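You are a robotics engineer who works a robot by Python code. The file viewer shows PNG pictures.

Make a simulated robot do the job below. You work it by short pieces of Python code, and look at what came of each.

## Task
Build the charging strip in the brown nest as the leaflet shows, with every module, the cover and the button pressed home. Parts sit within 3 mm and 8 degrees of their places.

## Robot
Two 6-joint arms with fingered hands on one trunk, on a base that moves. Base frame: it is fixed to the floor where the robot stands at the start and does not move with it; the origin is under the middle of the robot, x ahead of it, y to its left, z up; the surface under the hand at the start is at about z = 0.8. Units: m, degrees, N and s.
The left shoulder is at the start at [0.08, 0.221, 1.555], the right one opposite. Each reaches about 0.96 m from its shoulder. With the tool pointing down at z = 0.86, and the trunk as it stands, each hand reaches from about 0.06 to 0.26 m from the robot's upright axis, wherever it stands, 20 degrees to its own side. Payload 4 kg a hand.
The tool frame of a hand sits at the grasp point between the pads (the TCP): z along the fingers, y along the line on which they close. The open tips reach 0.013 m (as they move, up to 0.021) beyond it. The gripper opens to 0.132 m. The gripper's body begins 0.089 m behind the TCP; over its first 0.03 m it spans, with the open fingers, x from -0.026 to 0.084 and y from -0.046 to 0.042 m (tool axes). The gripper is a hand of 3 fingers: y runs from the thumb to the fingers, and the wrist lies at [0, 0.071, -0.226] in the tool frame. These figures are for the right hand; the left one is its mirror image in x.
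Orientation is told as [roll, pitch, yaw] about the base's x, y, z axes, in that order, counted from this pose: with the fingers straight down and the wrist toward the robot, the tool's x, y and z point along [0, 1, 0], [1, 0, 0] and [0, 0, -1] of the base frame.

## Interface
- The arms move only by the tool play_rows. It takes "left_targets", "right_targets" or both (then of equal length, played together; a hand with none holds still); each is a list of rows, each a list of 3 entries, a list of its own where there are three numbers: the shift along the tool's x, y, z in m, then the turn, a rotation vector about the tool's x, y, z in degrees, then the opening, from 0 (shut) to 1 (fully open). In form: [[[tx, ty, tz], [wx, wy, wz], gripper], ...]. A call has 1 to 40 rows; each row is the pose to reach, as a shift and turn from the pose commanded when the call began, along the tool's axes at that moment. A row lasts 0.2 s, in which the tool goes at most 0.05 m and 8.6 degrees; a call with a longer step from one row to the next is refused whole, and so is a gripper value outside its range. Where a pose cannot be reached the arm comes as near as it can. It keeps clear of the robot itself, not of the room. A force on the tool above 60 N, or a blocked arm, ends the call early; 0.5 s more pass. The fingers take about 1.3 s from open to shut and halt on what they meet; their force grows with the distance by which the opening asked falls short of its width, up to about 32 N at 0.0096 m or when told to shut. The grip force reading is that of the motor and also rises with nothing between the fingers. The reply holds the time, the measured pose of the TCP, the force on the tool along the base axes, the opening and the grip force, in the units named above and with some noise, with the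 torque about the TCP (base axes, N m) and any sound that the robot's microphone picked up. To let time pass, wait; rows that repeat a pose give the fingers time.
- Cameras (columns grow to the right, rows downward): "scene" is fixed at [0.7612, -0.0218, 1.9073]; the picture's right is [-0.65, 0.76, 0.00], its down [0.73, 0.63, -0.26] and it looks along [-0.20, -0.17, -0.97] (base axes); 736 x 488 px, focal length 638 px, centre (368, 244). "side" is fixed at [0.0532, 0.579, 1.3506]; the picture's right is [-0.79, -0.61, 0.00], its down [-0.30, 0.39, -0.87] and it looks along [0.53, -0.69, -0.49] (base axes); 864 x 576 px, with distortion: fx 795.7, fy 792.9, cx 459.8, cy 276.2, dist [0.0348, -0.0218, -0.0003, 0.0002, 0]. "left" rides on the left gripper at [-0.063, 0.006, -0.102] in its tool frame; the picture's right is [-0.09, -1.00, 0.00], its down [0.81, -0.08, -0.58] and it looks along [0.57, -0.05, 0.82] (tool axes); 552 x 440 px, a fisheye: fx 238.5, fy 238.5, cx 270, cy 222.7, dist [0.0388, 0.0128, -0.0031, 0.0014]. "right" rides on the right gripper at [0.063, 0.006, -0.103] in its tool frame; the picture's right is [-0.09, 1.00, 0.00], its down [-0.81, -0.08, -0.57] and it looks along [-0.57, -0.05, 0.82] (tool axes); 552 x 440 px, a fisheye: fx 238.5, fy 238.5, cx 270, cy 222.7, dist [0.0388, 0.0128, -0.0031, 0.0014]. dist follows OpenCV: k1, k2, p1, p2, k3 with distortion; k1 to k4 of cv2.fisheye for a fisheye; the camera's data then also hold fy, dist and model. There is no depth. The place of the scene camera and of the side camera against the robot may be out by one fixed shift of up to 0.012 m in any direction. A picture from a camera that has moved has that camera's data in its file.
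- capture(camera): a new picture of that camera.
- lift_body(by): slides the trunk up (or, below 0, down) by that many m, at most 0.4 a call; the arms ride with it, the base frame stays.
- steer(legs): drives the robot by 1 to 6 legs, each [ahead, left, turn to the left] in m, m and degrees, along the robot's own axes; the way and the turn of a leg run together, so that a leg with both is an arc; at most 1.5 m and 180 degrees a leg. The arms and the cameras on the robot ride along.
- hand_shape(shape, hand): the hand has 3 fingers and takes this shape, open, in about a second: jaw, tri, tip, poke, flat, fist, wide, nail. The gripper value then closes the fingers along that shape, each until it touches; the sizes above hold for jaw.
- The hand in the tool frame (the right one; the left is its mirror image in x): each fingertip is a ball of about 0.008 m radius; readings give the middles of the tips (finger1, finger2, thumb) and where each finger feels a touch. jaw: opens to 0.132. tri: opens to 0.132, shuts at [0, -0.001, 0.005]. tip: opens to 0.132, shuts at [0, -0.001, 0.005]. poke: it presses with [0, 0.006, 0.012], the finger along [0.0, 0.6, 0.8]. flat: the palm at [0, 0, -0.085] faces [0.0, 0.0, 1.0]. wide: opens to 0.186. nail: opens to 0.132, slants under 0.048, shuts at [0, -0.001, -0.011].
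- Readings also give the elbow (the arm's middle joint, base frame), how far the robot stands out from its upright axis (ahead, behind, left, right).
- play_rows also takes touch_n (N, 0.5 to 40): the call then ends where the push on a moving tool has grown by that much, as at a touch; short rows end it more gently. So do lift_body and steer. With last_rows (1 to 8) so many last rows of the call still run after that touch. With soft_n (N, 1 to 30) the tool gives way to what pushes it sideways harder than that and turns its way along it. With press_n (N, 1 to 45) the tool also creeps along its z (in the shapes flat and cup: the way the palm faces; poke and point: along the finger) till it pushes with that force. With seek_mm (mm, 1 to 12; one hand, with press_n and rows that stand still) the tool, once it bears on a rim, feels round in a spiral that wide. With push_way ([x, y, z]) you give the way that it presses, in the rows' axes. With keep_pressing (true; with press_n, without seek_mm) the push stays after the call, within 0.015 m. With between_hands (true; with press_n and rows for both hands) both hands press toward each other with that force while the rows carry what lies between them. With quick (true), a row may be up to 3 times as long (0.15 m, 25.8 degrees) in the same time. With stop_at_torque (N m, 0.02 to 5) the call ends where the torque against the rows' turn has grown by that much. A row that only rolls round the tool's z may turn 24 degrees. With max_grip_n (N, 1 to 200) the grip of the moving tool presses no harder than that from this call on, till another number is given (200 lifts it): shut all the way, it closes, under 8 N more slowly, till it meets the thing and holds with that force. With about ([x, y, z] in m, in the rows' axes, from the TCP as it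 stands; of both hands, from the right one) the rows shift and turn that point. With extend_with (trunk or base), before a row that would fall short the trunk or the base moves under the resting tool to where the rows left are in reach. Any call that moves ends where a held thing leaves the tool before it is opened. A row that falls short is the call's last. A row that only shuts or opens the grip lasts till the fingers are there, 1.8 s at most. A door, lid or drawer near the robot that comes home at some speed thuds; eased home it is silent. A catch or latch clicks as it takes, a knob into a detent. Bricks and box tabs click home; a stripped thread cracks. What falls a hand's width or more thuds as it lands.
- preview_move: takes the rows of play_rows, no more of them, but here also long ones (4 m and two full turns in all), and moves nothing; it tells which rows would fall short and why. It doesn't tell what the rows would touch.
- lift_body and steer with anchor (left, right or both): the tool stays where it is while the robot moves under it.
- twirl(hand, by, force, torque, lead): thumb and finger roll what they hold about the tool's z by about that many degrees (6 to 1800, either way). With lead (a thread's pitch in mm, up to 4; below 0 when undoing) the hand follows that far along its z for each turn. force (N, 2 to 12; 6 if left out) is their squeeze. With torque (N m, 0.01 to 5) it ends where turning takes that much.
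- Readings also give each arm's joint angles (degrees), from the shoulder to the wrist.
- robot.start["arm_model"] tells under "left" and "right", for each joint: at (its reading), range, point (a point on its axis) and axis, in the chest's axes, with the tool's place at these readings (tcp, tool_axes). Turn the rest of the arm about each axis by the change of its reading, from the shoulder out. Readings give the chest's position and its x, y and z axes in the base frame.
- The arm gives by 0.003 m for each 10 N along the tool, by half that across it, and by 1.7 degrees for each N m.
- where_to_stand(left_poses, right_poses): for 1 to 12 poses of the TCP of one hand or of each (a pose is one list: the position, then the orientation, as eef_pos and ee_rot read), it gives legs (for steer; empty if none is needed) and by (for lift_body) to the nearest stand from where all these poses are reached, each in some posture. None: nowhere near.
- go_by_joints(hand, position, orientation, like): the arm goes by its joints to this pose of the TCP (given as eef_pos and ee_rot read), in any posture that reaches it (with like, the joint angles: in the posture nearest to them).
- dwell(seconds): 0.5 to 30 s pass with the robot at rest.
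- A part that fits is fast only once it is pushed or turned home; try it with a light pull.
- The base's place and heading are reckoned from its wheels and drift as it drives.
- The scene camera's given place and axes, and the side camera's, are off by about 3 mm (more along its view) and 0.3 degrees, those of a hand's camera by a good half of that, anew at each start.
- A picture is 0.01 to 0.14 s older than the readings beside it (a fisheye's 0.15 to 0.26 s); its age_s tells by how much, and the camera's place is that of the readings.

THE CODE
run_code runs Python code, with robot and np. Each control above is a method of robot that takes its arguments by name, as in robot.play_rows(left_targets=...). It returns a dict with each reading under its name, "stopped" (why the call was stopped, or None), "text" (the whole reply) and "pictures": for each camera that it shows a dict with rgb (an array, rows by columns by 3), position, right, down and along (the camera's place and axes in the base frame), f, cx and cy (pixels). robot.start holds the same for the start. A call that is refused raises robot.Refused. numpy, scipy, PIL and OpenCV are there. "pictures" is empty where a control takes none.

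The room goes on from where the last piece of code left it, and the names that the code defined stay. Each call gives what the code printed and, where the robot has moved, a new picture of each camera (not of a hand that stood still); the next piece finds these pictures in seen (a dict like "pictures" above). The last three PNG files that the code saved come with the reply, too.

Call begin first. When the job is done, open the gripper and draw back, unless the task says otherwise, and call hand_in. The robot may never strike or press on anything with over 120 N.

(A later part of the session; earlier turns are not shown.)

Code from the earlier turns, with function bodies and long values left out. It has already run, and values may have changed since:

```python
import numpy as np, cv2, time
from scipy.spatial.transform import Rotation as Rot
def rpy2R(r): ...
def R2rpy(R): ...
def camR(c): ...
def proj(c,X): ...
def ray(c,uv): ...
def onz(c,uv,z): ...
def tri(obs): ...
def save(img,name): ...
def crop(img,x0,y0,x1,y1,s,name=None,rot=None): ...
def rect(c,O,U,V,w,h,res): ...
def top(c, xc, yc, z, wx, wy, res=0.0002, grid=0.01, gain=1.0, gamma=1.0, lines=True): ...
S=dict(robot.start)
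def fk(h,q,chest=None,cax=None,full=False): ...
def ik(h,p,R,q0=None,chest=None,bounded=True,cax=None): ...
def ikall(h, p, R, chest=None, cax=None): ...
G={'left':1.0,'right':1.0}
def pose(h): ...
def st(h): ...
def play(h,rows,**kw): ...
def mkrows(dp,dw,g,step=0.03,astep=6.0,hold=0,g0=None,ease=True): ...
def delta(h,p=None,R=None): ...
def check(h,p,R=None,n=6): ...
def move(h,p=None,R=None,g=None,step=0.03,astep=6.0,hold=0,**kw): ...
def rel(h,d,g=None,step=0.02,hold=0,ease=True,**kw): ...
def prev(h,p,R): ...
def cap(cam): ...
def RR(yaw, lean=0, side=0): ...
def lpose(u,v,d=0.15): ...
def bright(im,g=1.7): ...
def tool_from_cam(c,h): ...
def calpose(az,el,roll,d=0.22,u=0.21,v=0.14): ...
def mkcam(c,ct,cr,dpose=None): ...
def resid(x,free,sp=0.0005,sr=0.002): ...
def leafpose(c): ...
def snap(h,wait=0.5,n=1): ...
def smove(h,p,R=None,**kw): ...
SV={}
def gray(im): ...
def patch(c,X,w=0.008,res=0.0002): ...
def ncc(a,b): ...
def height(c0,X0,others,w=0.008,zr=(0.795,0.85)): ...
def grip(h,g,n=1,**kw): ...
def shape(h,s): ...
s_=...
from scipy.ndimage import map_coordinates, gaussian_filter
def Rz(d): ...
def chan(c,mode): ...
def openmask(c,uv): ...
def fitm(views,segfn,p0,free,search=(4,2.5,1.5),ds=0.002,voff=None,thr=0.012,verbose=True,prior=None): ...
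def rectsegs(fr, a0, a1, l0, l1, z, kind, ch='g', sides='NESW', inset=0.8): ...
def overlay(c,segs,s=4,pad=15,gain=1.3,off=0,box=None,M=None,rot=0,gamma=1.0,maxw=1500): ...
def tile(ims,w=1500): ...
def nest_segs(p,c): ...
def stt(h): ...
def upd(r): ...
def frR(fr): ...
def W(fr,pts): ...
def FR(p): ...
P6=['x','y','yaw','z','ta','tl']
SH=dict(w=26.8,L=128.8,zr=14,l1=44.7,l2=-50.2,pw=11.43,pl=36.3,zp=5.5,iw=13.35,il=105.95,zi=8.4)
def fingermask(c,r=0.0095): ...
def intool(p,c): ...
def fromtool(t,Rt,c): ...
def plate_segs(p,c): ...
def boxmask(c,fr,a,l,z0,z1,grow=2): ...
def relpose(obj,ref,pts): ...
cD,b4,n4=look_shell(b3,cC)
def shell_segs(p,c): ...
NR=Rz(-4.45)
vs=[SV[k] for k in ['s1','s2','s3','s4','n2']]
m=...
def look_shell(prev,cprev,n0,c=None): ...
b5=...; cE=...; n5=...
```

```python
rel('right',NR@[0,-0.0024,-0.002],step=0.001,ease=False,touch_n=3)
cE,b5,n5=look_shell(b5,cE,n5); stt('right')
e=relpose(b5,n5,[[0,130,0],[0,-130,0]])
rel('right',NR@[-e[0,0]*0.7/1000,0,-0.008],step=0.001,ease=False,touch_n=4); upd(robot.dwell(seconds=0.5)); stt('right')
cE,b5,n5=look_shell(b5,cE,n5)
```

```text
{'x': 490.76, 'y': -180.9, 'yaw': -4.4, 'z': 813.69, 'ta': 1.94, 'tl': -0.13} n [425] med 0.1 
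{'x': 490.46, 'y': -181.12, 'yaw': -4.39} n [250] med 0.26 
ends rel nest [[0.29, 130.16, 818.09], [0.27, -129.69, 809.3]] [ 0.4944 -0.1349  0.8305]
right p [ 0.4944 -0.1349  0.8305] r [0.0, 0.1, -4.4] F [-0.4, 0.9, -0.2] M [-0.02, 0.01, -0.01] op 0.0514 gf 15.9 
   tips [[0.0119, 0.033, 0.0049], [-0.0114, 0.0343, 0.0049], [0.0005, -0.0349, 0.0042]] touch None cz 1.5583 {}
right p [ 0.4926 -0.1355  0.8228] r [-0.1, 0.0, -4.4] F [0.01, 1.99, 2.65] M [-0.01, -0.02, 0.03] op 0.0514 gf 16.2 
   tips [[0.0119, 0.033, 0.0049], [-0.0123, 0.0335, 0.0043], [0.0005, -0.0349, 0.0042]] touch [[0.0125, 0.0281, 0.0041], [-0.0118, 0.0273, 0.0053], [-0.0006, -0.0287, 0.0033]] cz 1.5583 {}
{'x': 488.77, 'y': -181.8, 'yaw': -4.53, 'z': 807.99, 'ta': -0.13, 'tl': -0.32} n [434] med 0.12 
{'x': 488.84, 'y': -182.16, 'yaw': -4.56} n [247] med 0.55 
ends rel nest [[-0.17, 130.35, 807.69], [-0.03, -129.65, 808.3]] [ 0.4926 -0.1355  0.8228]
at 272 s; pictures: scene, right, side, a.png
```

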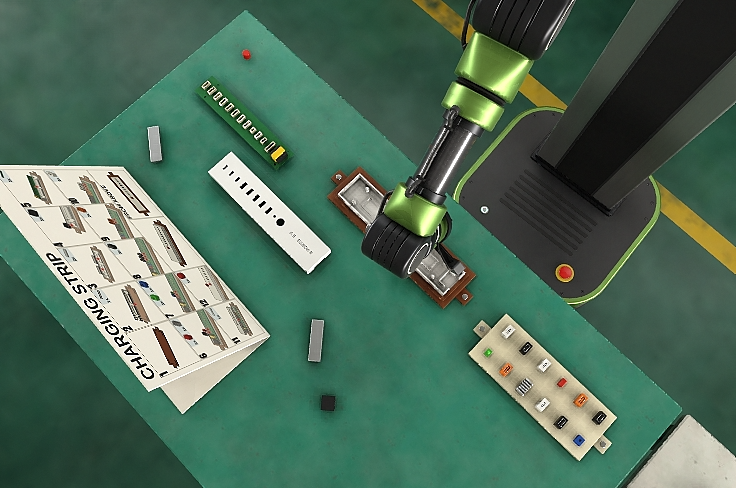

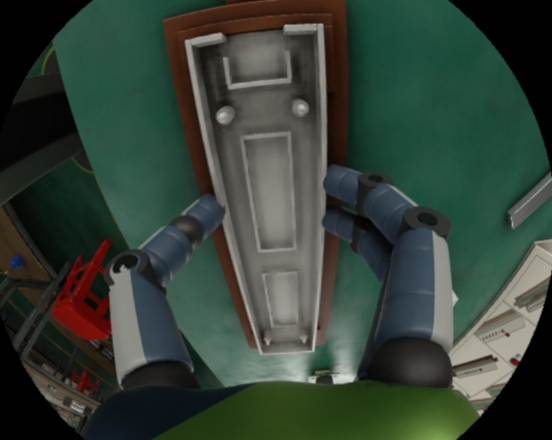

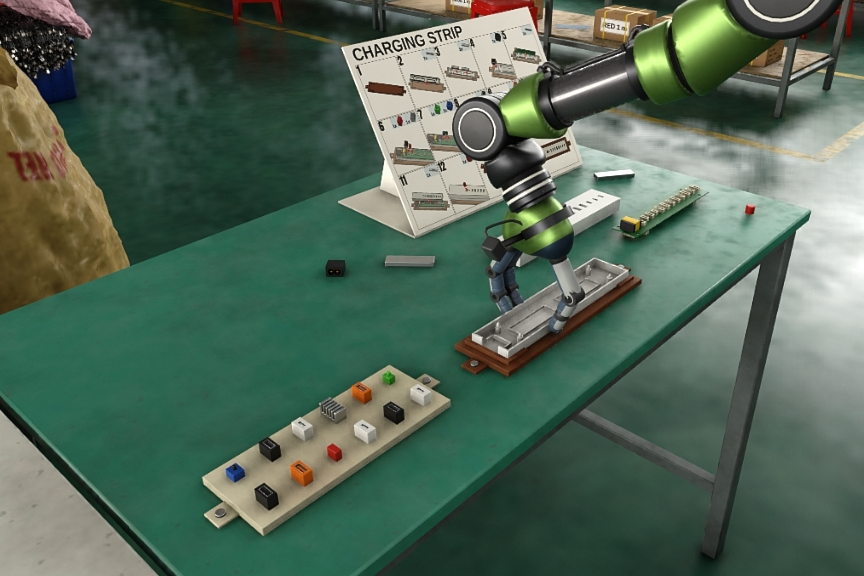

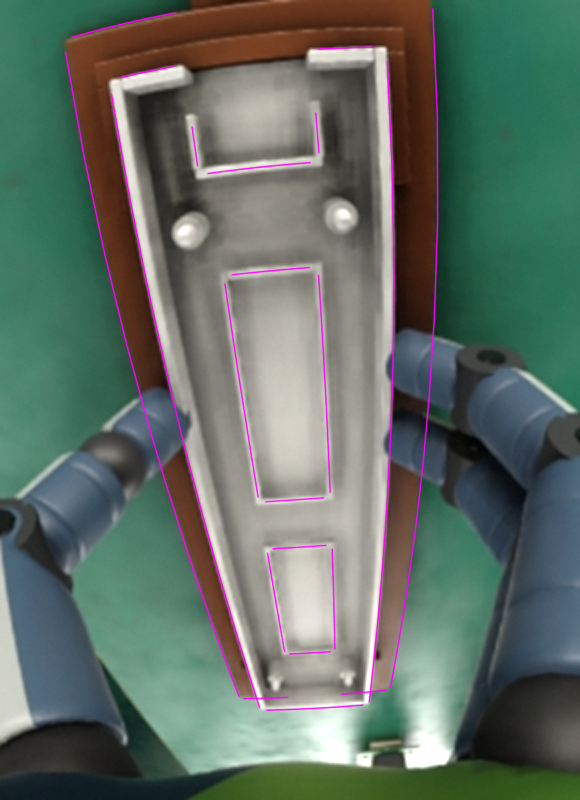

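```python
rel('right',NR@[0,0.0006,0.0005],hold=1)
grip('right',0.54,1); upd(robot.dwell(seconds=0.5)); stt('right')
rel('right',[0,0,0.03],step=0.008)
cE=fingermask(snap('right',n=2))
b6=fitm([cE],shell_segs,b5,P6,search=(4,2,1.5))
c2=dict(cE); c2['mask']=cE['mask']|boxmask(cE,FR(b6),28,130,0,14)
n6=fitm([c2],plate_segs,n5,['x','y','yaw'],search=(6,3,1.5),prior={'y':3,'x':3})
print(relpose(b6,n6,[[0,130,0],[0,-130,0]]).tolist())
```

```text
right p [ 0.4926 -0.1359  0.8227] r [0.0, 0.1, -4.4] F [-0.18, -0.34, 0.27] M [-0.02, 0.01, -0.04] op 0.0705 gf 0.0 
   tips [[0.0119, 0.0427, 0.0049], [-0.0121, 0.0426, 0.0049], [-0.0003, -0.0449, 0.0046]] touch None cz 1.5581 {}
{'x': 489.52, 'y': -180.22, 'yaw': -4.29, 'z': 809.04, 'ta': -0.05, 'tl': -0.22} n [475] med 0.09 
{'x': 489.61, 'y': -180.4, 'yaw': -4.35} n [308] med 0.13 
[[-0.24, 130.17, 808.92], [0.04, -129.83, 809.15]]
at 277 s; pictures: scene, right, side
```

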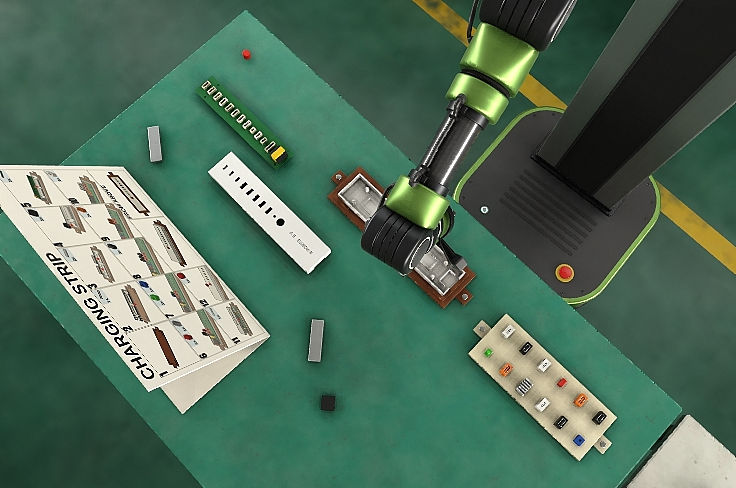

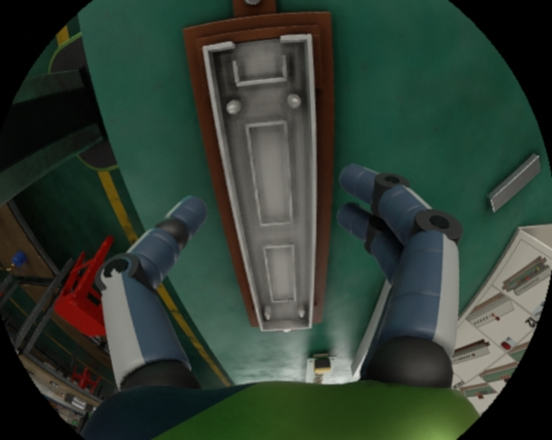

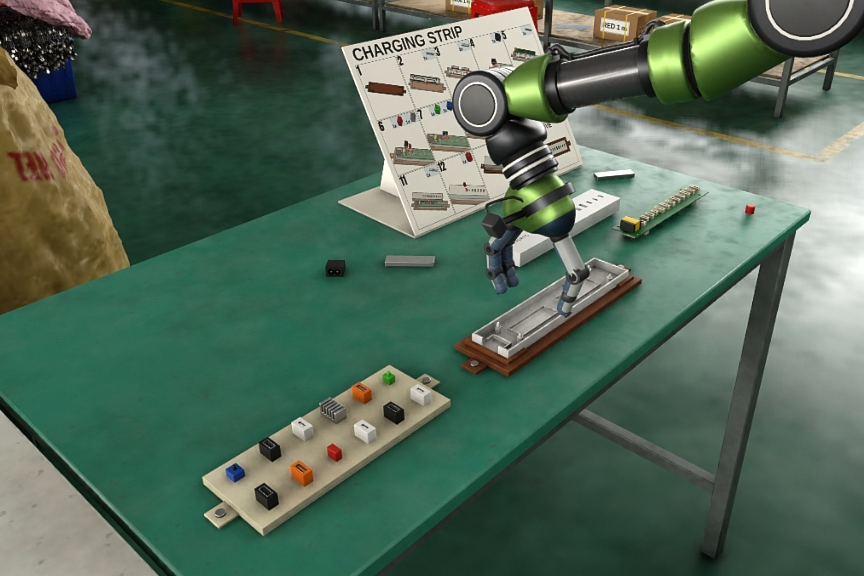

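```python
_chan0=chan
def chan(c,mode):
    if mode in('ng','nb'):
        key='_ch'+mode
        if key not in c or c.get(key+'id')!=id(c['rgb']):
            im=gaussian_filter(c['rgb'].astype(np.float32)/255,(0.5,0.5,0))
            c[key]=(im[...,0]-im[...,1])/(im[...,0]+im[...,1]+0.04)*0.6; c[key+'id']=id(c['rgb'])
        return c[key]
    return _chan0(c,mode)
def campos(fr,c): return frR(fr).T@(c['position']-W(fr,[0,0,0]))*1000
def box_segs(fr,c,a,l,z0,z1,kind=1,ch='ng',inner=None,bottom=True,inset=1.5,a0=0,l0=0,vert=False,kb=None):
    cp=campos(fr,c)-[a0,l0,0]; s=[]; vis=dict(E=cp[0]>a,W=cp[0]<-a,N=cp[1]>l,S=cp[1]<-l)
    for sd in 'EWNS':
        if vis[sd]:
            s+=rectsegs(fr,a0-a,a0+a,l0-l,l0+l,z0,(kb or kind) if bottom else None,ch,sides=sd,inset=inset)
            s+=rectsegs(fr,a0-a,a0+a,l0-l,l0+l,z1,inner,'g',sides=sd,inset=inset)
        else: s+=rectsegs(fr,a0-a,a0+a,l0-l,l0+l,z1,kind,ch,sides=sd,inset=inset)
    return s
def w_segs(p,c): return box_segs(FR(p),c,p['a'],p['l'],0,p['h'],1,'g',inner=1,bottom=False)
w1=fitm([SV[k] for k in ['w1','i2','s1','s4']],w_segs,dict(x=725.7,y=-168.7,yaw=37-90,z=801,a=10,l=35,h=8),['x','y','yaw','a','l','h'],voff=0.7)
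save(tile([top(SV['w2'],0.65,-0.635,0.809,0.1,0.1,0.0002)]+[overlay(SV[k],w_segs(w1,SV[k]),4,off=w1['_off'][i]) for i,k in enumerate(['w1','i2'])]),'a.png')
def in_segs(p,c): return box_segs(FR(p),c,p['a'],p['l'],0,p['h'],-1,(0,1,0),inner=None)
inl=fitm([SV[k] for k in ['w1','i1','i2','s1']],in_segs,dict(x=789.5,y=-84.5,yaw=127-90,z=801,a=12,l=10,h=16),['x','y','yaw','a','l','h'],voff=0.7,ds=0.001,thr=0.006)
save(tile([overlay(SV[k],in_segs(inl,SV[k]),6,off=inl['_off'][i],gain=2.5) for i,k in enumerate(['w1','i1','i2'])]),'b.png')
```

```text
{'x': 726.71, 'y': -169.0, 'yaw': -53.35, 'a': 10.59, 'l': 35.54, 'h': 7.63} n [86, 86, 86, 86] med 0.11 [[-0.1, -0.1, 0.1], [-0.2, 0.2, -0.1], [0.2, 0.2, -0.6], [0.1, -1.3, 0.7]]
{'x': 792.45, 'y': -84.01, 'yaw': 36.13, 'a': 12.21, 'l': 10.95, 'h': 14.26} n [78, 75, 78, 78] med 0.08 [[0.3, -0.6, -0.1], [1.7, -0.1, -0.0], [-0.3, 0.1, -0.4], [-0.9, 0.7, -0.0]]
at 277 s; pictures: a.png, b.png
```

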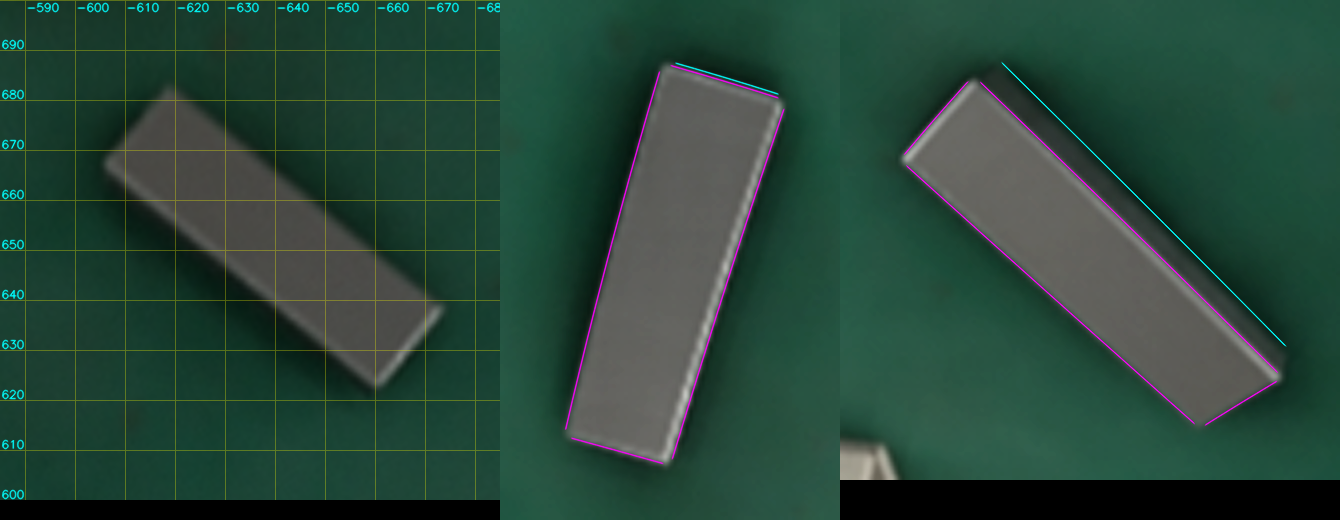

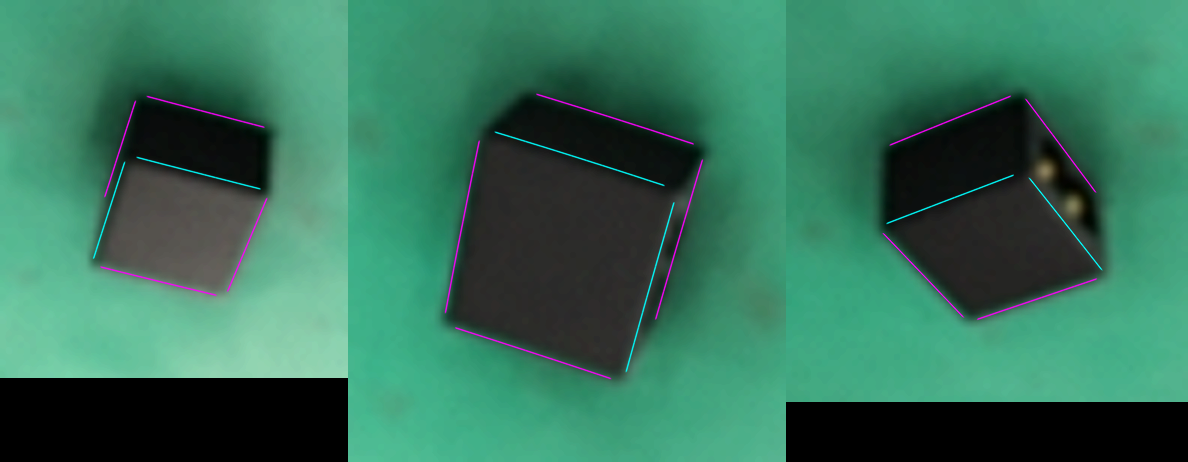

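```python
def trunk(z,h='right'):
    d=z-S['chest position'][2]
    if abs(d)>0.004: upd(robot.lift_body(by=float(d),anchor=h))
    if S.get('stopped'): print('STOP',S['stopped'])
smove('right',[0.50,-0.135,0.858],RR(-45),g=0.62)
smove('right',[0.56,-0.13,0.875],RR(-94))
trunk(1.43)
smove('right',[0.69,-0.14,0.875],RR(-130))
print(check('right',[0.7267,-0.169,0.85],RR(-143.3)))
smove('right',[0.7267,-0.169,0.85],RR(-143.3),step=0.015,touch_n=4); st('right')
c=fingermask(snap('right',n=2))
WP=dict(a=10.4,l=35.4,h=7)
w1=fitm([c],w_segs,{**w1,**WP},['x','y','yaw'],search=(5,2,1.5))
save(overlay(c,w_segs(w1,c),4),'a.png')
```

```text
(array([ -0.9,  35.9,   0. ,  48.7,  27.9, -53.8, 133.8]), 5.116550463727027e-13)
right p [ 0.7289 -0.1698  0.8502] r [-0.2, -0.2, -143.3] F [-0.2, -0.5, -0.1] M [-0.01, 0.0, -0.02] op 0.0809 gf 0.1 q [-0.8, 36.1, 0.0, 48.4, 28.1, -53.7, 133.6] stop None cz 1.4283
{'x': 726.83, 'y': -169.22, 'yaw': -53.18} n [82] med 0.19
at 291 s; pictures: scene, right, left, side, a.png
```

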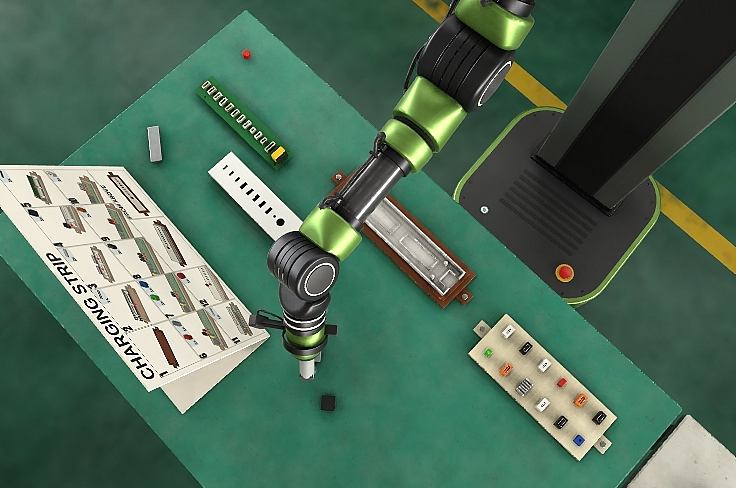

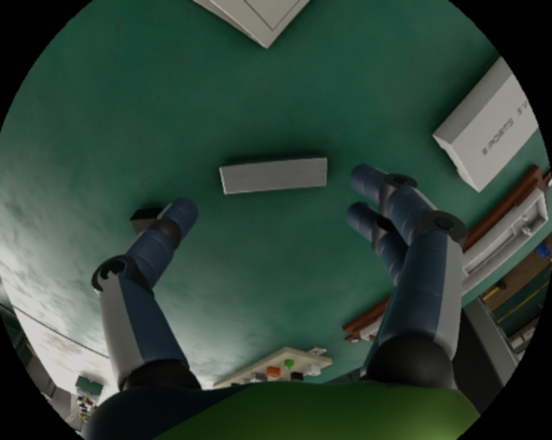

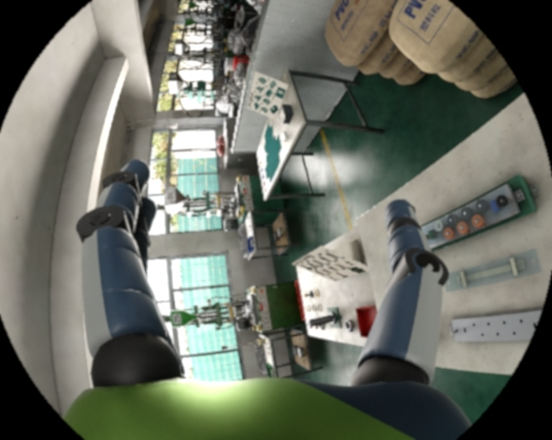

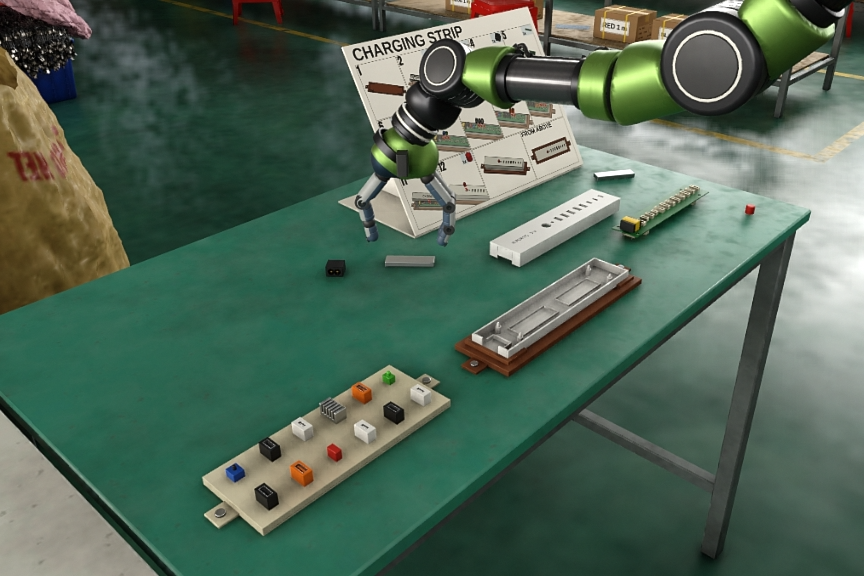

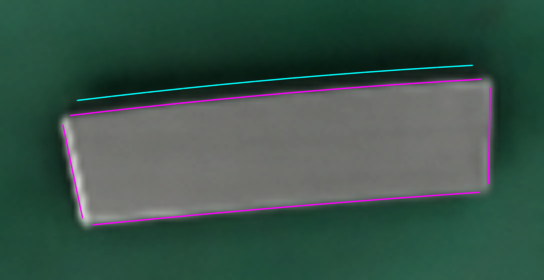

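```python
def toolrot(h,w,**kw): return play(h,mkrows(np.zeros(3),np.array(w,float),G[h],hold=1),**kw)
def tilt(R,ax=0,ay=0): return R@Rot.from_rotvec(np.radians([ax,ay,0])).as_matrix()
# thumb tip sits 1.4 mm higher than the fingers: tilt about tool x so that both touch
Rg=tilt(RR(w1['yaw']-90),ax=-0.9)
print((Rg@np.array([0,0.045,0.0052]))[2],(Rg@np.array([0,-0.046,0.0038]))[2])
smove('right',np.array([w1['x'],w1['y'],826])/1000,Rg,step=0.008,touch_n=3)
c=fingermask(snap('right',n=2)); w1=fitm([c],w_segs,w1,['x','y','yaw'],search=(4,2,1.5)); print(intool(w1,c)[0]*1000)
d=np.array([w1['x']/1000,w1['y']/1000,0])-c['tp']; d[2]=-0.006
rel('right',d,step=0.003)
rel('right',[0,0,-0.009],step=0.001,ease=False,touch_n=4); stt('right')
c=fingermask(snap('right',n=2)); w1=fitm([c],w_segs,w1,['x','y','yaw'],search=(4,2,1.5)); print(intool(w1,c)[0]*1000)
grip('right',0.0,1,max_grip_n=10); upd(robot.dwell(seconds=0.5)); stt('right')
rel('right',[0,0,0.012],step=0.003); upd(robot.dwell(seconds=0.5)); stt('right')
```

```text
-0.004492529209872704 -0.004522067799774061
{'x': 726.47, 'y': -167.86, 'yaw': -53.16} n [82] med 0.16 
[-0.2965 -0.9984 24.6892]
STOPPED: stopped in row 9 (right hand): the force on the tool changed by as much as was asked; the commanded pose now lies on the row's line, as far along as the tool got
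right p [ 0.7274 -0.1672  0.8148] r [-0.2, -0.5, -143.2] F [-1.0, 0.8, 1.8] M [0.09, -0.11, 0.06] op 0.0822 gf 0.0 
   tips [[0.0125, 0.0497, 0.0047], [-0.0121, 0.0487, 0.005], [0.0001, -0.0497, 0.0037]] touch [None, None, [0.0016, -0.0554, 0.0142]] cz 1.4283 {}
{'x': 725.96, 'y': -167.17, 'yaw': -53.23} n [82] med 0.19 
[-0.8627  0.8672 13.9117]
right p [ 0.7276 -0.1675  0.8147] r [-0.2, -0.6, -143.3] F [1.18, 0.94, 2.41] M [0.05, -0.06, 0.01] op 0.0641 gf 10.0 
   tips [[0.012, 0.0393, 0.0056], [-0.0129, 0.0394, 0.0045], [-0.0005, -0.044, 0.0044]] touch [[0.0098, 0.0333, 0.0061], [-0.01, 0.0336, 0.0065], [-0.001, -0.0374, 0.0071]] cz 1.4283 {}
right p [ 0.7265 -0.1672  0.8263] r [-0.3, -0.8, -143.4] F [0.28, -0.05, -0.68] M [-0.03, 0.04, 0.02] op 0.0512 gf 10.2 
   tips [[0.0114, 0.0334, 0.0057], [-0.0116, 0.0335, 0.0052], [-0.0002, -0.0353, 0.0039]] touch [[0.0091, 0.0327, 0.0151], [-0.0079, 0.0335, 0.0135], [-0.0021, -0.0369, 0.0135]] cz 1.4283 {}
at 303 s; pictures: scene, right, side
```

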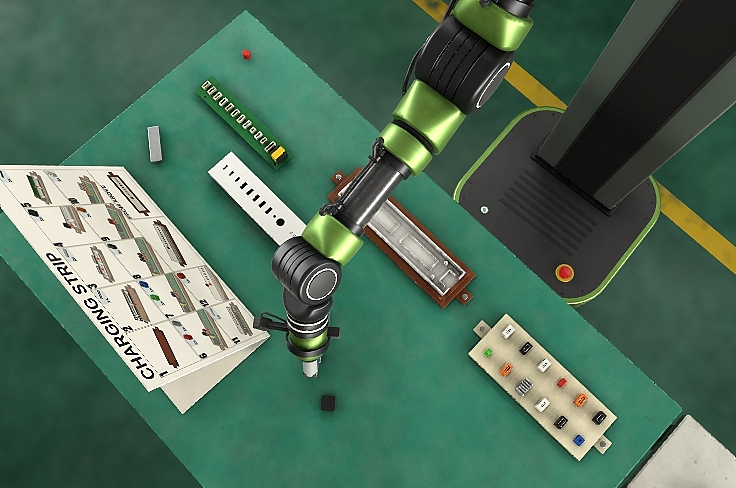

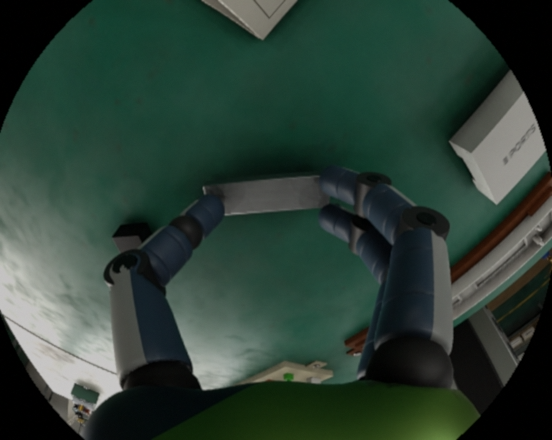

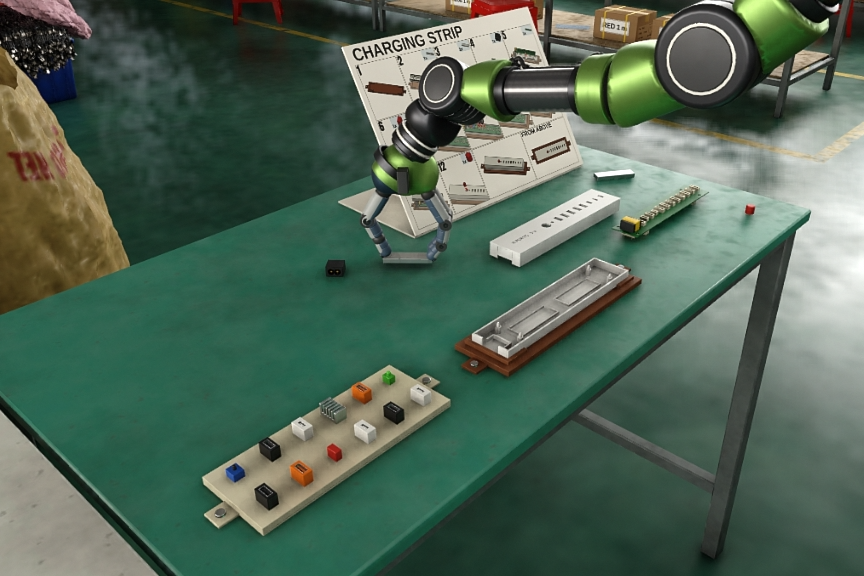

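```python
c=fingermask(snap('right',n=2))
w1h=fitm([c],w_segs,{**w1,'z':806,'ta':0,'tl':0},P6,search=(6,3,1.5),prior={'tl':3}); print(intool(w1h,c)[0]*1000)
upd(robot.dwell(seconds=6)); stt('right')
c2=fingermask(snap('right',n=2))
w1h=fitm([c2],w_segs,w1h,P6,search=(3,1.5),prior={'tl':3}); print(intool(w1h,c2)[0]*1000)
sd_=cap('side')
save(tile([overlay(c2,w_segs(w1h,c2),5,pad=40,gain=1.8),crop(sd_['rgb'],365,210,465,280,8)]),'a.png')
```

```text
{'x': 728.53, 'y': -165.49, 'yaw': -53.19, 'z': 807.27, 'ta': -0.75, 'tl': 0.0} n [57] med 0.14 
[-0.0569 -2.8601 18.9864]
right p [ 0.7265 -0.1671  0.8263] r [-0.3, -0.8, -143.4] F [-0.03, 0.04, -0.81] M [0.03, -0.04, 0.01] op 0.0512 gf 10.2 
   tips [[0.0114, 0.0334, 0.0057], [-0.0116, 0.0335, 0.0052], [-0.0002, -0.0353, 0.0039]] touch [[0.0093, 0.0328, 0.0141], [-0.0077, 0.0331, 0.014], [-0.0024, -0.037, 0.0138]] cz 1.4283 {}
{'x': 728.53, 'y': -165.39, 'yaw': -53.29, 'z': 807.07, 'ta': -0.58, 'tl': -0.0} n [57] med 0.12 
[-0.1406 -2.9305 19.1848]
at 310 s; pictures: scene, side, a.png
```

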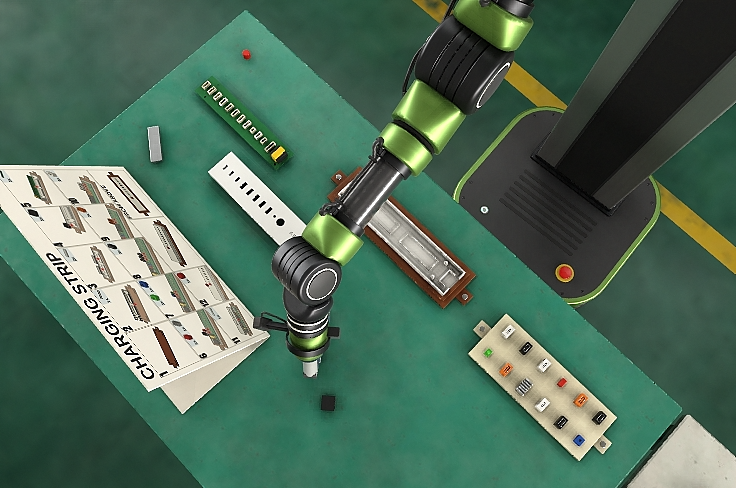

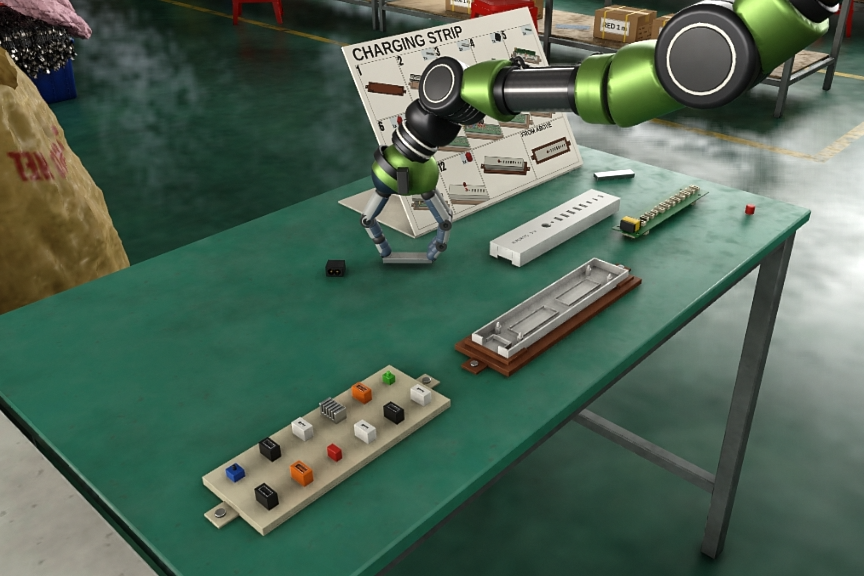

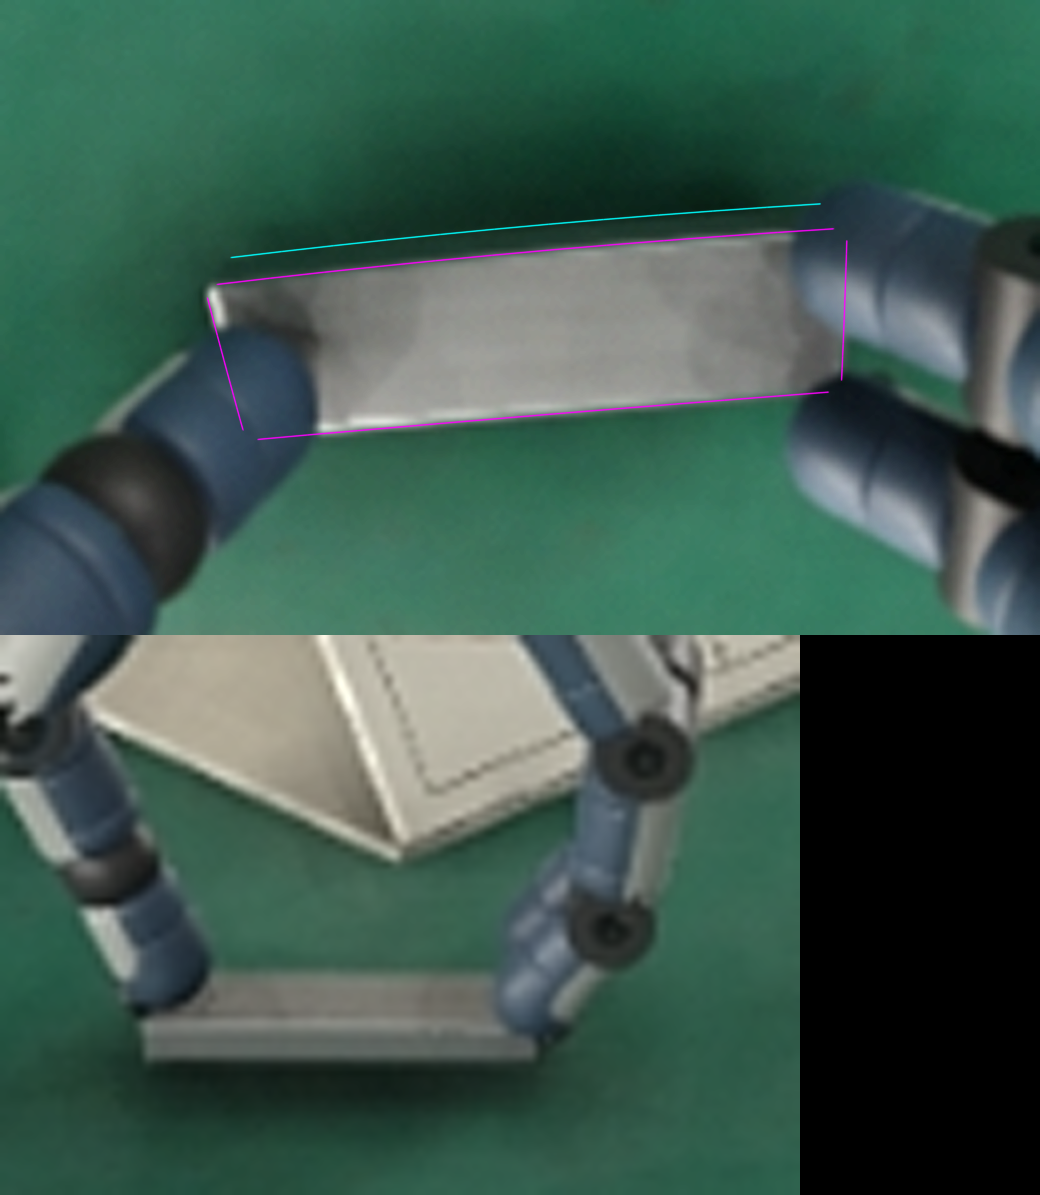

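```python
shp=dict(b6); shp.update(z=808,ta=0,tl=0,x=490.2,y=-179.7,yaw=-4.35)
tW,RW=intool(w1h,c2)
def pose_for(tW,RW,fr):
    # tool pose that puts the held thing's frame at fr
    R=frR(fr)@RW.T; return W(fr,[0,0,0])-R@tW,R
def subfr(p,a,l,z,dyaw=0):
    o=W(FR(p),[a,l,z])*1000; return (o[0],o[1],p['yaw']+dyaw,o[2],0,0)
smove('right',[0.715,-0.16,0.84],step=0.005)
smove('right',[0.64,-0.14,0.85],tilt(RR(-120),-0.9),step=0.01,astep=3); stt('right')
p,R=pose_for(tW,RW,subfr(shp,0,SH['l1'],22)); print(p,R2rpy(R))
smove('right',p,R,step=0.01,astep=3); stt('right')
c=fingermask(snap('right',n=2))
wh=fitm([c],w_segs,fromtool(tW,RW,c),P6,search=(4,2,1.5),prior={'tl':2}); print(intool(wh,c)[0]*1000)
c3=dict(c); c3['mask']=c['mask']|boxmask(c,FR(wh),10,35,0,7)
s_=fitm([c3],shell_segs,shp,['x','y','yaw','z'],search=(6,3,1.5))
print(relpose(wh,s_,[[0,35,0],[0,-35,0]]).tolist())
save(overlay(c,w_segs(wh,c)+shell_segs(s_,c),3,gain=1.3),'a.png')
```

```text
right p [ 0.6387 -0.1392  0.8504] r [0.4, -1.1, -120.1] F [-0.8, -0.4, -1.5] M [0.0, -0.01, 0.0] op 0.0512 gf 10.4 
   tips [[0.0114, 0.0334, 0.0057], [-0.0116, 0.0335, 0.0052], [-0.0002, -0.0353, 0.0039]] touch [[0.0089, 0.033, 0.0142], [-0.0073, 0.0326, 0.0139], [-0.002, -0.0377, 0.0144]] cz 1.4283 {}
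[ 0.4936 -0.1377  0.8492] [ -0.0787  -0.2558 -94.4553]
right p [ 0.4943 -0.1395  0.8475] r [0.2, -0.4, -94.0] F [0.3, -0.5, -0.9] M [-0.05, -0.01, 0.02] op 0.0512 gf 10.5 
   tips [[0.0114, 0.0334, 0.0057], [-0.0116, 0.0335, 0.0052], [-0.0002, -0.0353, 0.0039]] touch [[0.0084, 0.0333, 0.0136], [-0.009, 0.0331, 0.0138], [-0.0022, -0.0367, 0.0134]] cz 1.4295 {}
Traceback (most recent call last):
  File "code42", line 14, in <module>
    wh=fitm([c],w_segs,fromtool(tW,RW,c),P6,search=(4,2,1.5),prior={'tl':2}); print(intool(wh,c)[0]*1000)
  File "code38", line 20, in w_segs
    def w_segs(p,c): return box_segs(FR(p),c,p['a'],p['l'],0,p['h'],1,'g',inner=1,bottom=False)
                                             ~^^^^^
KeyError: 'a'
at 319 s; pictures: scene, right, side
```

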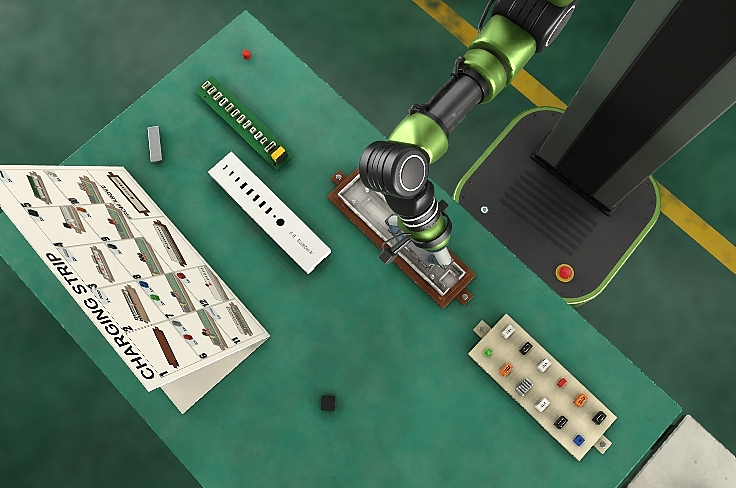

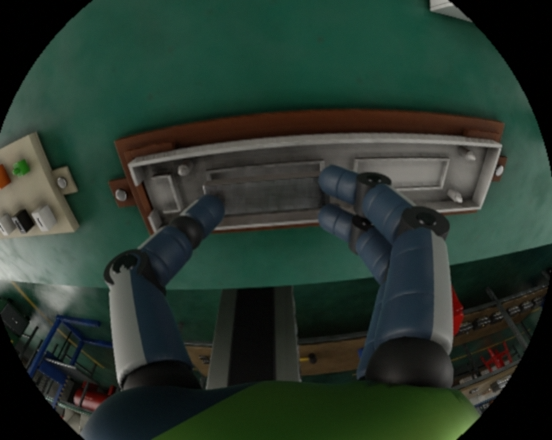

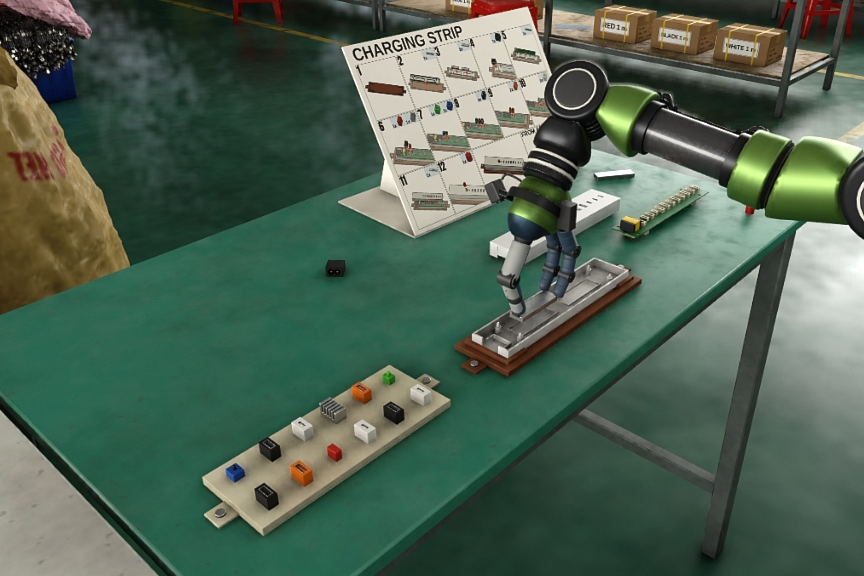

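```python
def look_in_shell(s0,tW,RW,dims,h='right',show=None):
    c=fingermask(snap(h,n=2)); o=fromtool(tW,RW,c)
    c3=dict(c); c3['mask']=c['mask']|boxmask(c,FR(o),dims[0],dims[1],0,dims[2])
    s_=fitm([c3],shell_segs,s0,['x','y','yaw','z'],search=(5,2.5,1.5),prior={'x':3,'y':3,'z':3},verbose=False)
    return c,o,s_
def relto(o,s):
    R=frR(FR(s)); t=R.T@(W(FR(o),[0,0,0])-W(FR(s),[0,0,0]))*1000
    return t,Rot.from_matrix(R.T@frR(FR(o))).as_euler('xyz',degrees=True)
def servo(look,target,tol=0.25,n=5,h='right',ztol=0.6,touch=3,yawtol=0.25,level=False):
    for i in range(n+1):
        c,o,s=look(); t,r=relto(o,s); e=np.array(target[:3])-t; dy=((target[3] if len(target)>3 else 0)-r[2]+180)%360-180
        print('  rel',t.round(2),'rot',r.round(2),'n',s['_n'],round(s['_e'],2),'tp',c['tp'])
        if (np.abs(e[:2]).max()<tol and abs(e[2])<ztol and abs(dy)<yawtol) or i==n: return c,o,s
        if abs(e[2])<ztol: e[2]=0
        dw=np.array([-r[0] if level else 0,-r[1] if level else 0,dy if abs(dy)>=yawtol*0.6 else 0])
        Rs=frR(FR(s)); dR=Rot.from_rotvec(Rs@np.radians(dw)); O=W(FR(o),[0,0,0])
        dp=Rs@e/1000+(dR.apply(c['tp']-O)-(c['tp']-O))
        kw={'touch_n':touch} if (touch and e[2]<-1) else {}
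        r_=play(h,mkrows(c['tR'].T@dp,c['tR'].T@dR.as_rotvec(degrees=True),G[h],step=0.003,astep=2,hold=1),**kw)
        if r_.get('stopped'): return look()
def lk():
    global shp
    c,o,s=look_in_shell(shp,tW,RW,(10,35,7)); shp=s; return c,o,s
c,o,s=servo(lk,(0,SH['l1'],8.0))
save(overlay(c,w_segs({**WP,**o},c)+shell_segs(s,c),4,gain=1.6),'a.png')
```

```text
rel [ 1.89 43.95 19.8 ] rot [-0.09 -0.3   0.23] n 320 0.3 tp [ 0.4941 -0.1395  0.8475]
  rel [-0.51 45.64  7.67] rot [-0.17 -0.11  0.22] n 320 0.33 tp [ 0.4904 -0.1375  0.8371]
  rel [ 0.45 45.12  7.9 ] rot [-0.25 -0.18 -0.3 ] n 297 0.34 tp [ 0.4927 -0.1378  0.8357]
  rel [-0.15 44.61  8.08] rot [-0.26 -0.17 -0.27] n 316 0.34 tp [ 0.4924 -0.1399  0.8367]
  rel [ 0.04 44.49  7.44] rot [-0.16 -0.04  0.17] n 304 0.33 tp [ 0.492  -0.1381  0.8353]
  rel [ 0.26 44.68  7.65] rot [-0.16 -0.04  0.14] n 297 0.32 tp [ 0.4922 -0.1379  0.8356]
at 326 s; pictures: scene, right, side, a.png
```

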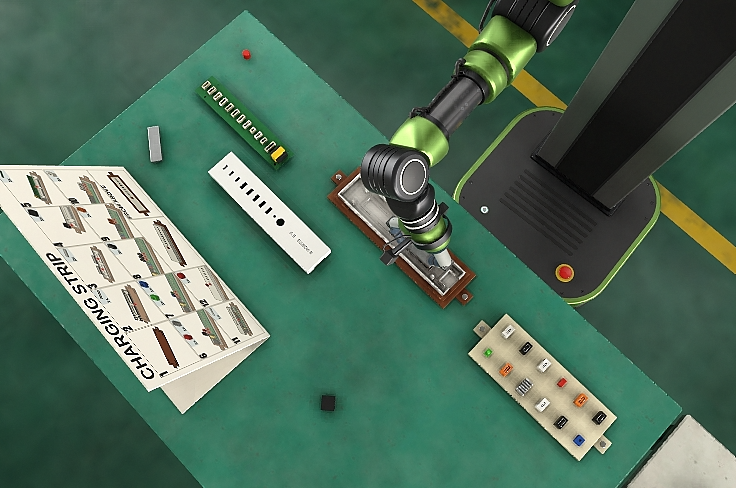

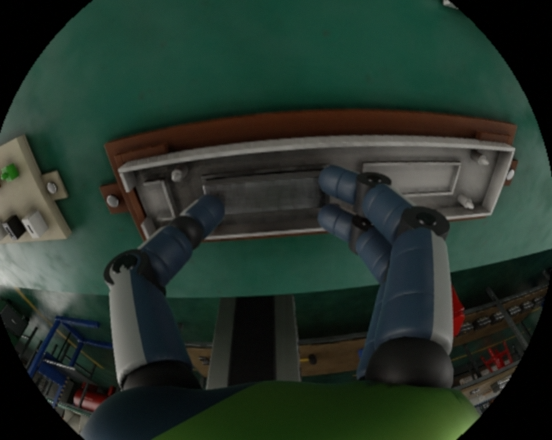

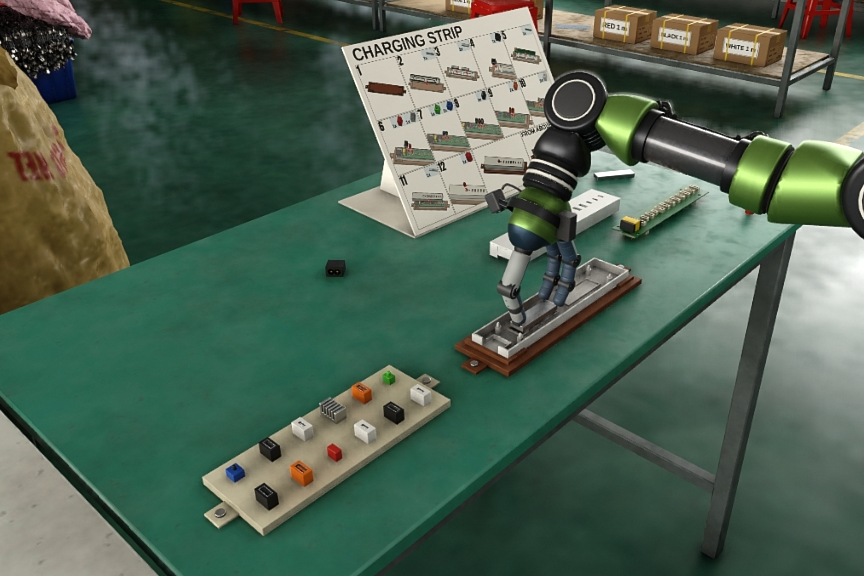

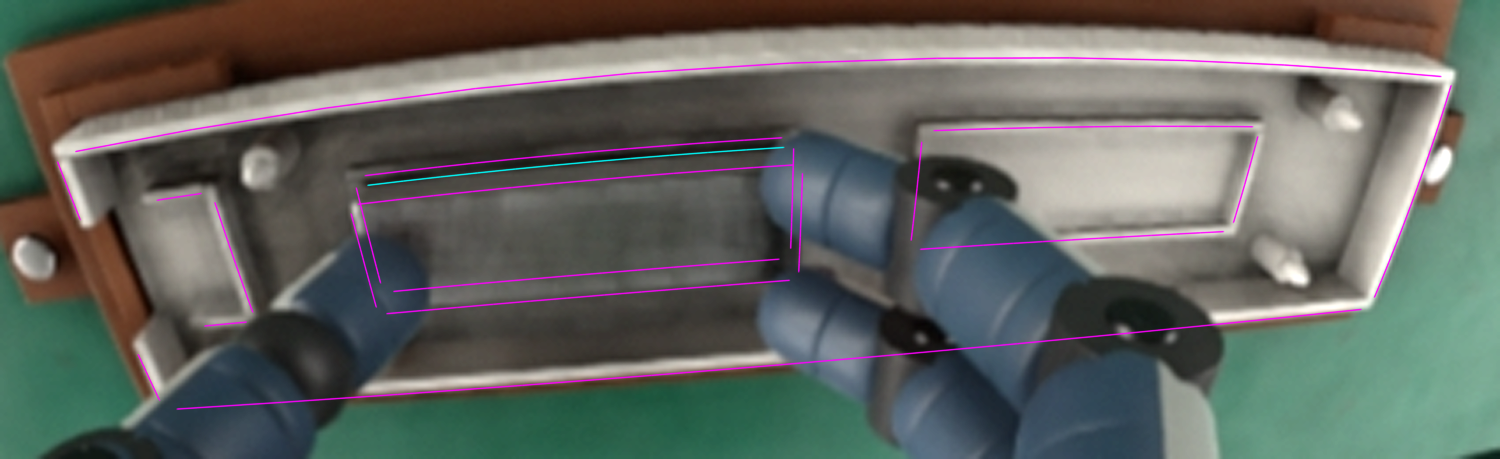

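```python
def rib_segs(p,c): return shell_segs(p,c)[5:]
def look_in_shell(s0,tW,RW,dims,h='right',c=None):
    if c is None: c=fingermask(snap(h,n=2))
    o=fromtool(tW,RW,c)
    c3=dict(c); c3['mask']=c['mask']|boxmask(c,FR(o),dims[0],dims[1],0,dims[2])
    s_=fitm([c3],shell_segs,s0,['x','y','yaw','z'],search=(5,2.5,1.5),prior={'x':3,'y':3,'z':3},verbose=False)
    s_=fitm([c3],rib_segs,s_,['x','y','yaw'],search=(3,2,1.5),prior={'x':3,'y':3,'yaw':0.3},verbose=False,ds=0.001)
    return c,o,s_
c,o,s=look_in_shell(shp,tW,RW,(10,35,7),c=c); print(relto(o,s))
save(overlay(c,w_segs({**WP,**o},c)+shell_segs(s,c),4,gain=1.6),'a.png')
wh=fitm([c],lambda p,c:box_segs(FR(p),c,10,35,0,7,0,'g',inner=0,bottom=False),o,['x','y','yaw'],search=(2,1.5),thr=0.004); print(relto(wh,s))
```

```text
(array([-0.0592, 44.4751,  7.648 ]), array([-0.1617, -0.0411,  0.209 ]))
{'x': 489.04, 'y': -182.75, 'yaw': -3.93} n [16] med 0.17 
(array([ 0.2675, -3.2745,  7.648 ]), array([-0.1617, -0.0411,  0.3126]))
at 326 s; pictures: a.png
```

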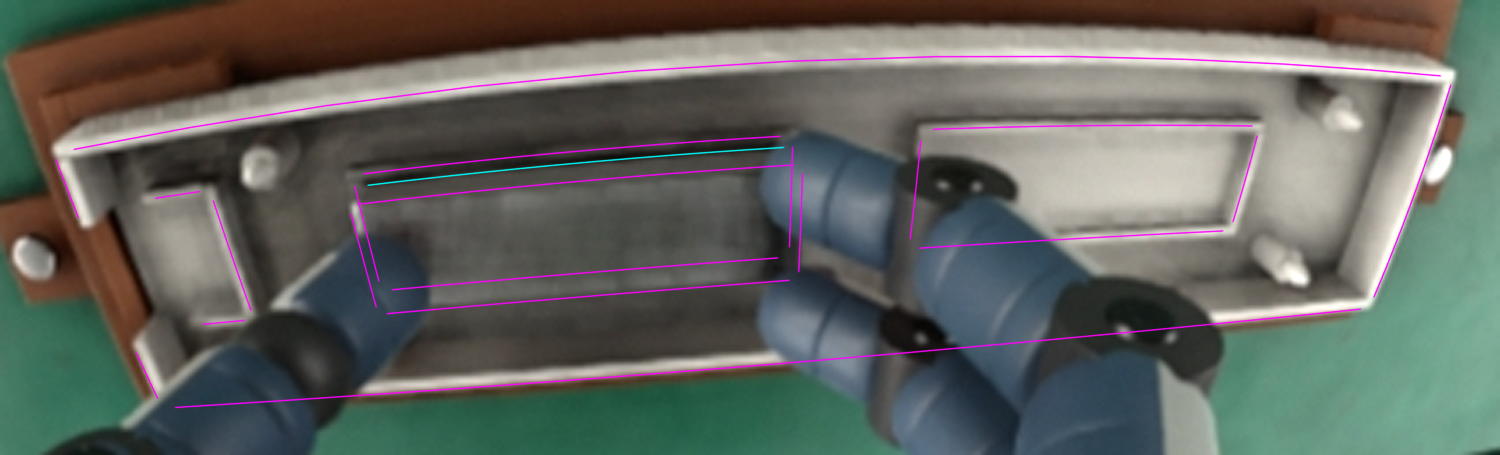

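```python
rel('right',NR@[0.0001,0.0004,-0.008],step=0.0007,ease=False,touch_n=2.0); upd(robot.dwell(seconds=0.5)); stt('right')
c,o,s=lk(); print(relto(o,s))
save(overlay(c,w_segs({**WP,**o},c)+shell_segs(s,c),4,gain=1.6),'a.png')
```

```text
STOPPED: stopped in row 10 (right hand): the force on the tool changed by as much as was asked; the commanded pose now lies on the row's line, as far along as the tool got
right p [ 0.4924 -0.1361  0.8309] r [-0.1, -0.5, -94.0] F [0.03, -0.25, -1.24] M [0.01, 0.02, -0.01] op 0.0512 gf 9.6 
   tips [[0.0114, 0.0334, 0.0057], [-0.0116, 0.0335, 0.0052], [-0.0002, -0.0353, 0.0039]] touch [[0.0088, 0.0328, 0.0136], [-0.0078, 0.0328, 0.014], [-0.001, -0.037, 0.0139]] cz 1.4295 {}
(array([-0.1967, 45.5693,  3.1895]), array([-0.2751, -0.0515,  0.377 ]))
at 330 s; pictures: scene, right, side, a.png
```

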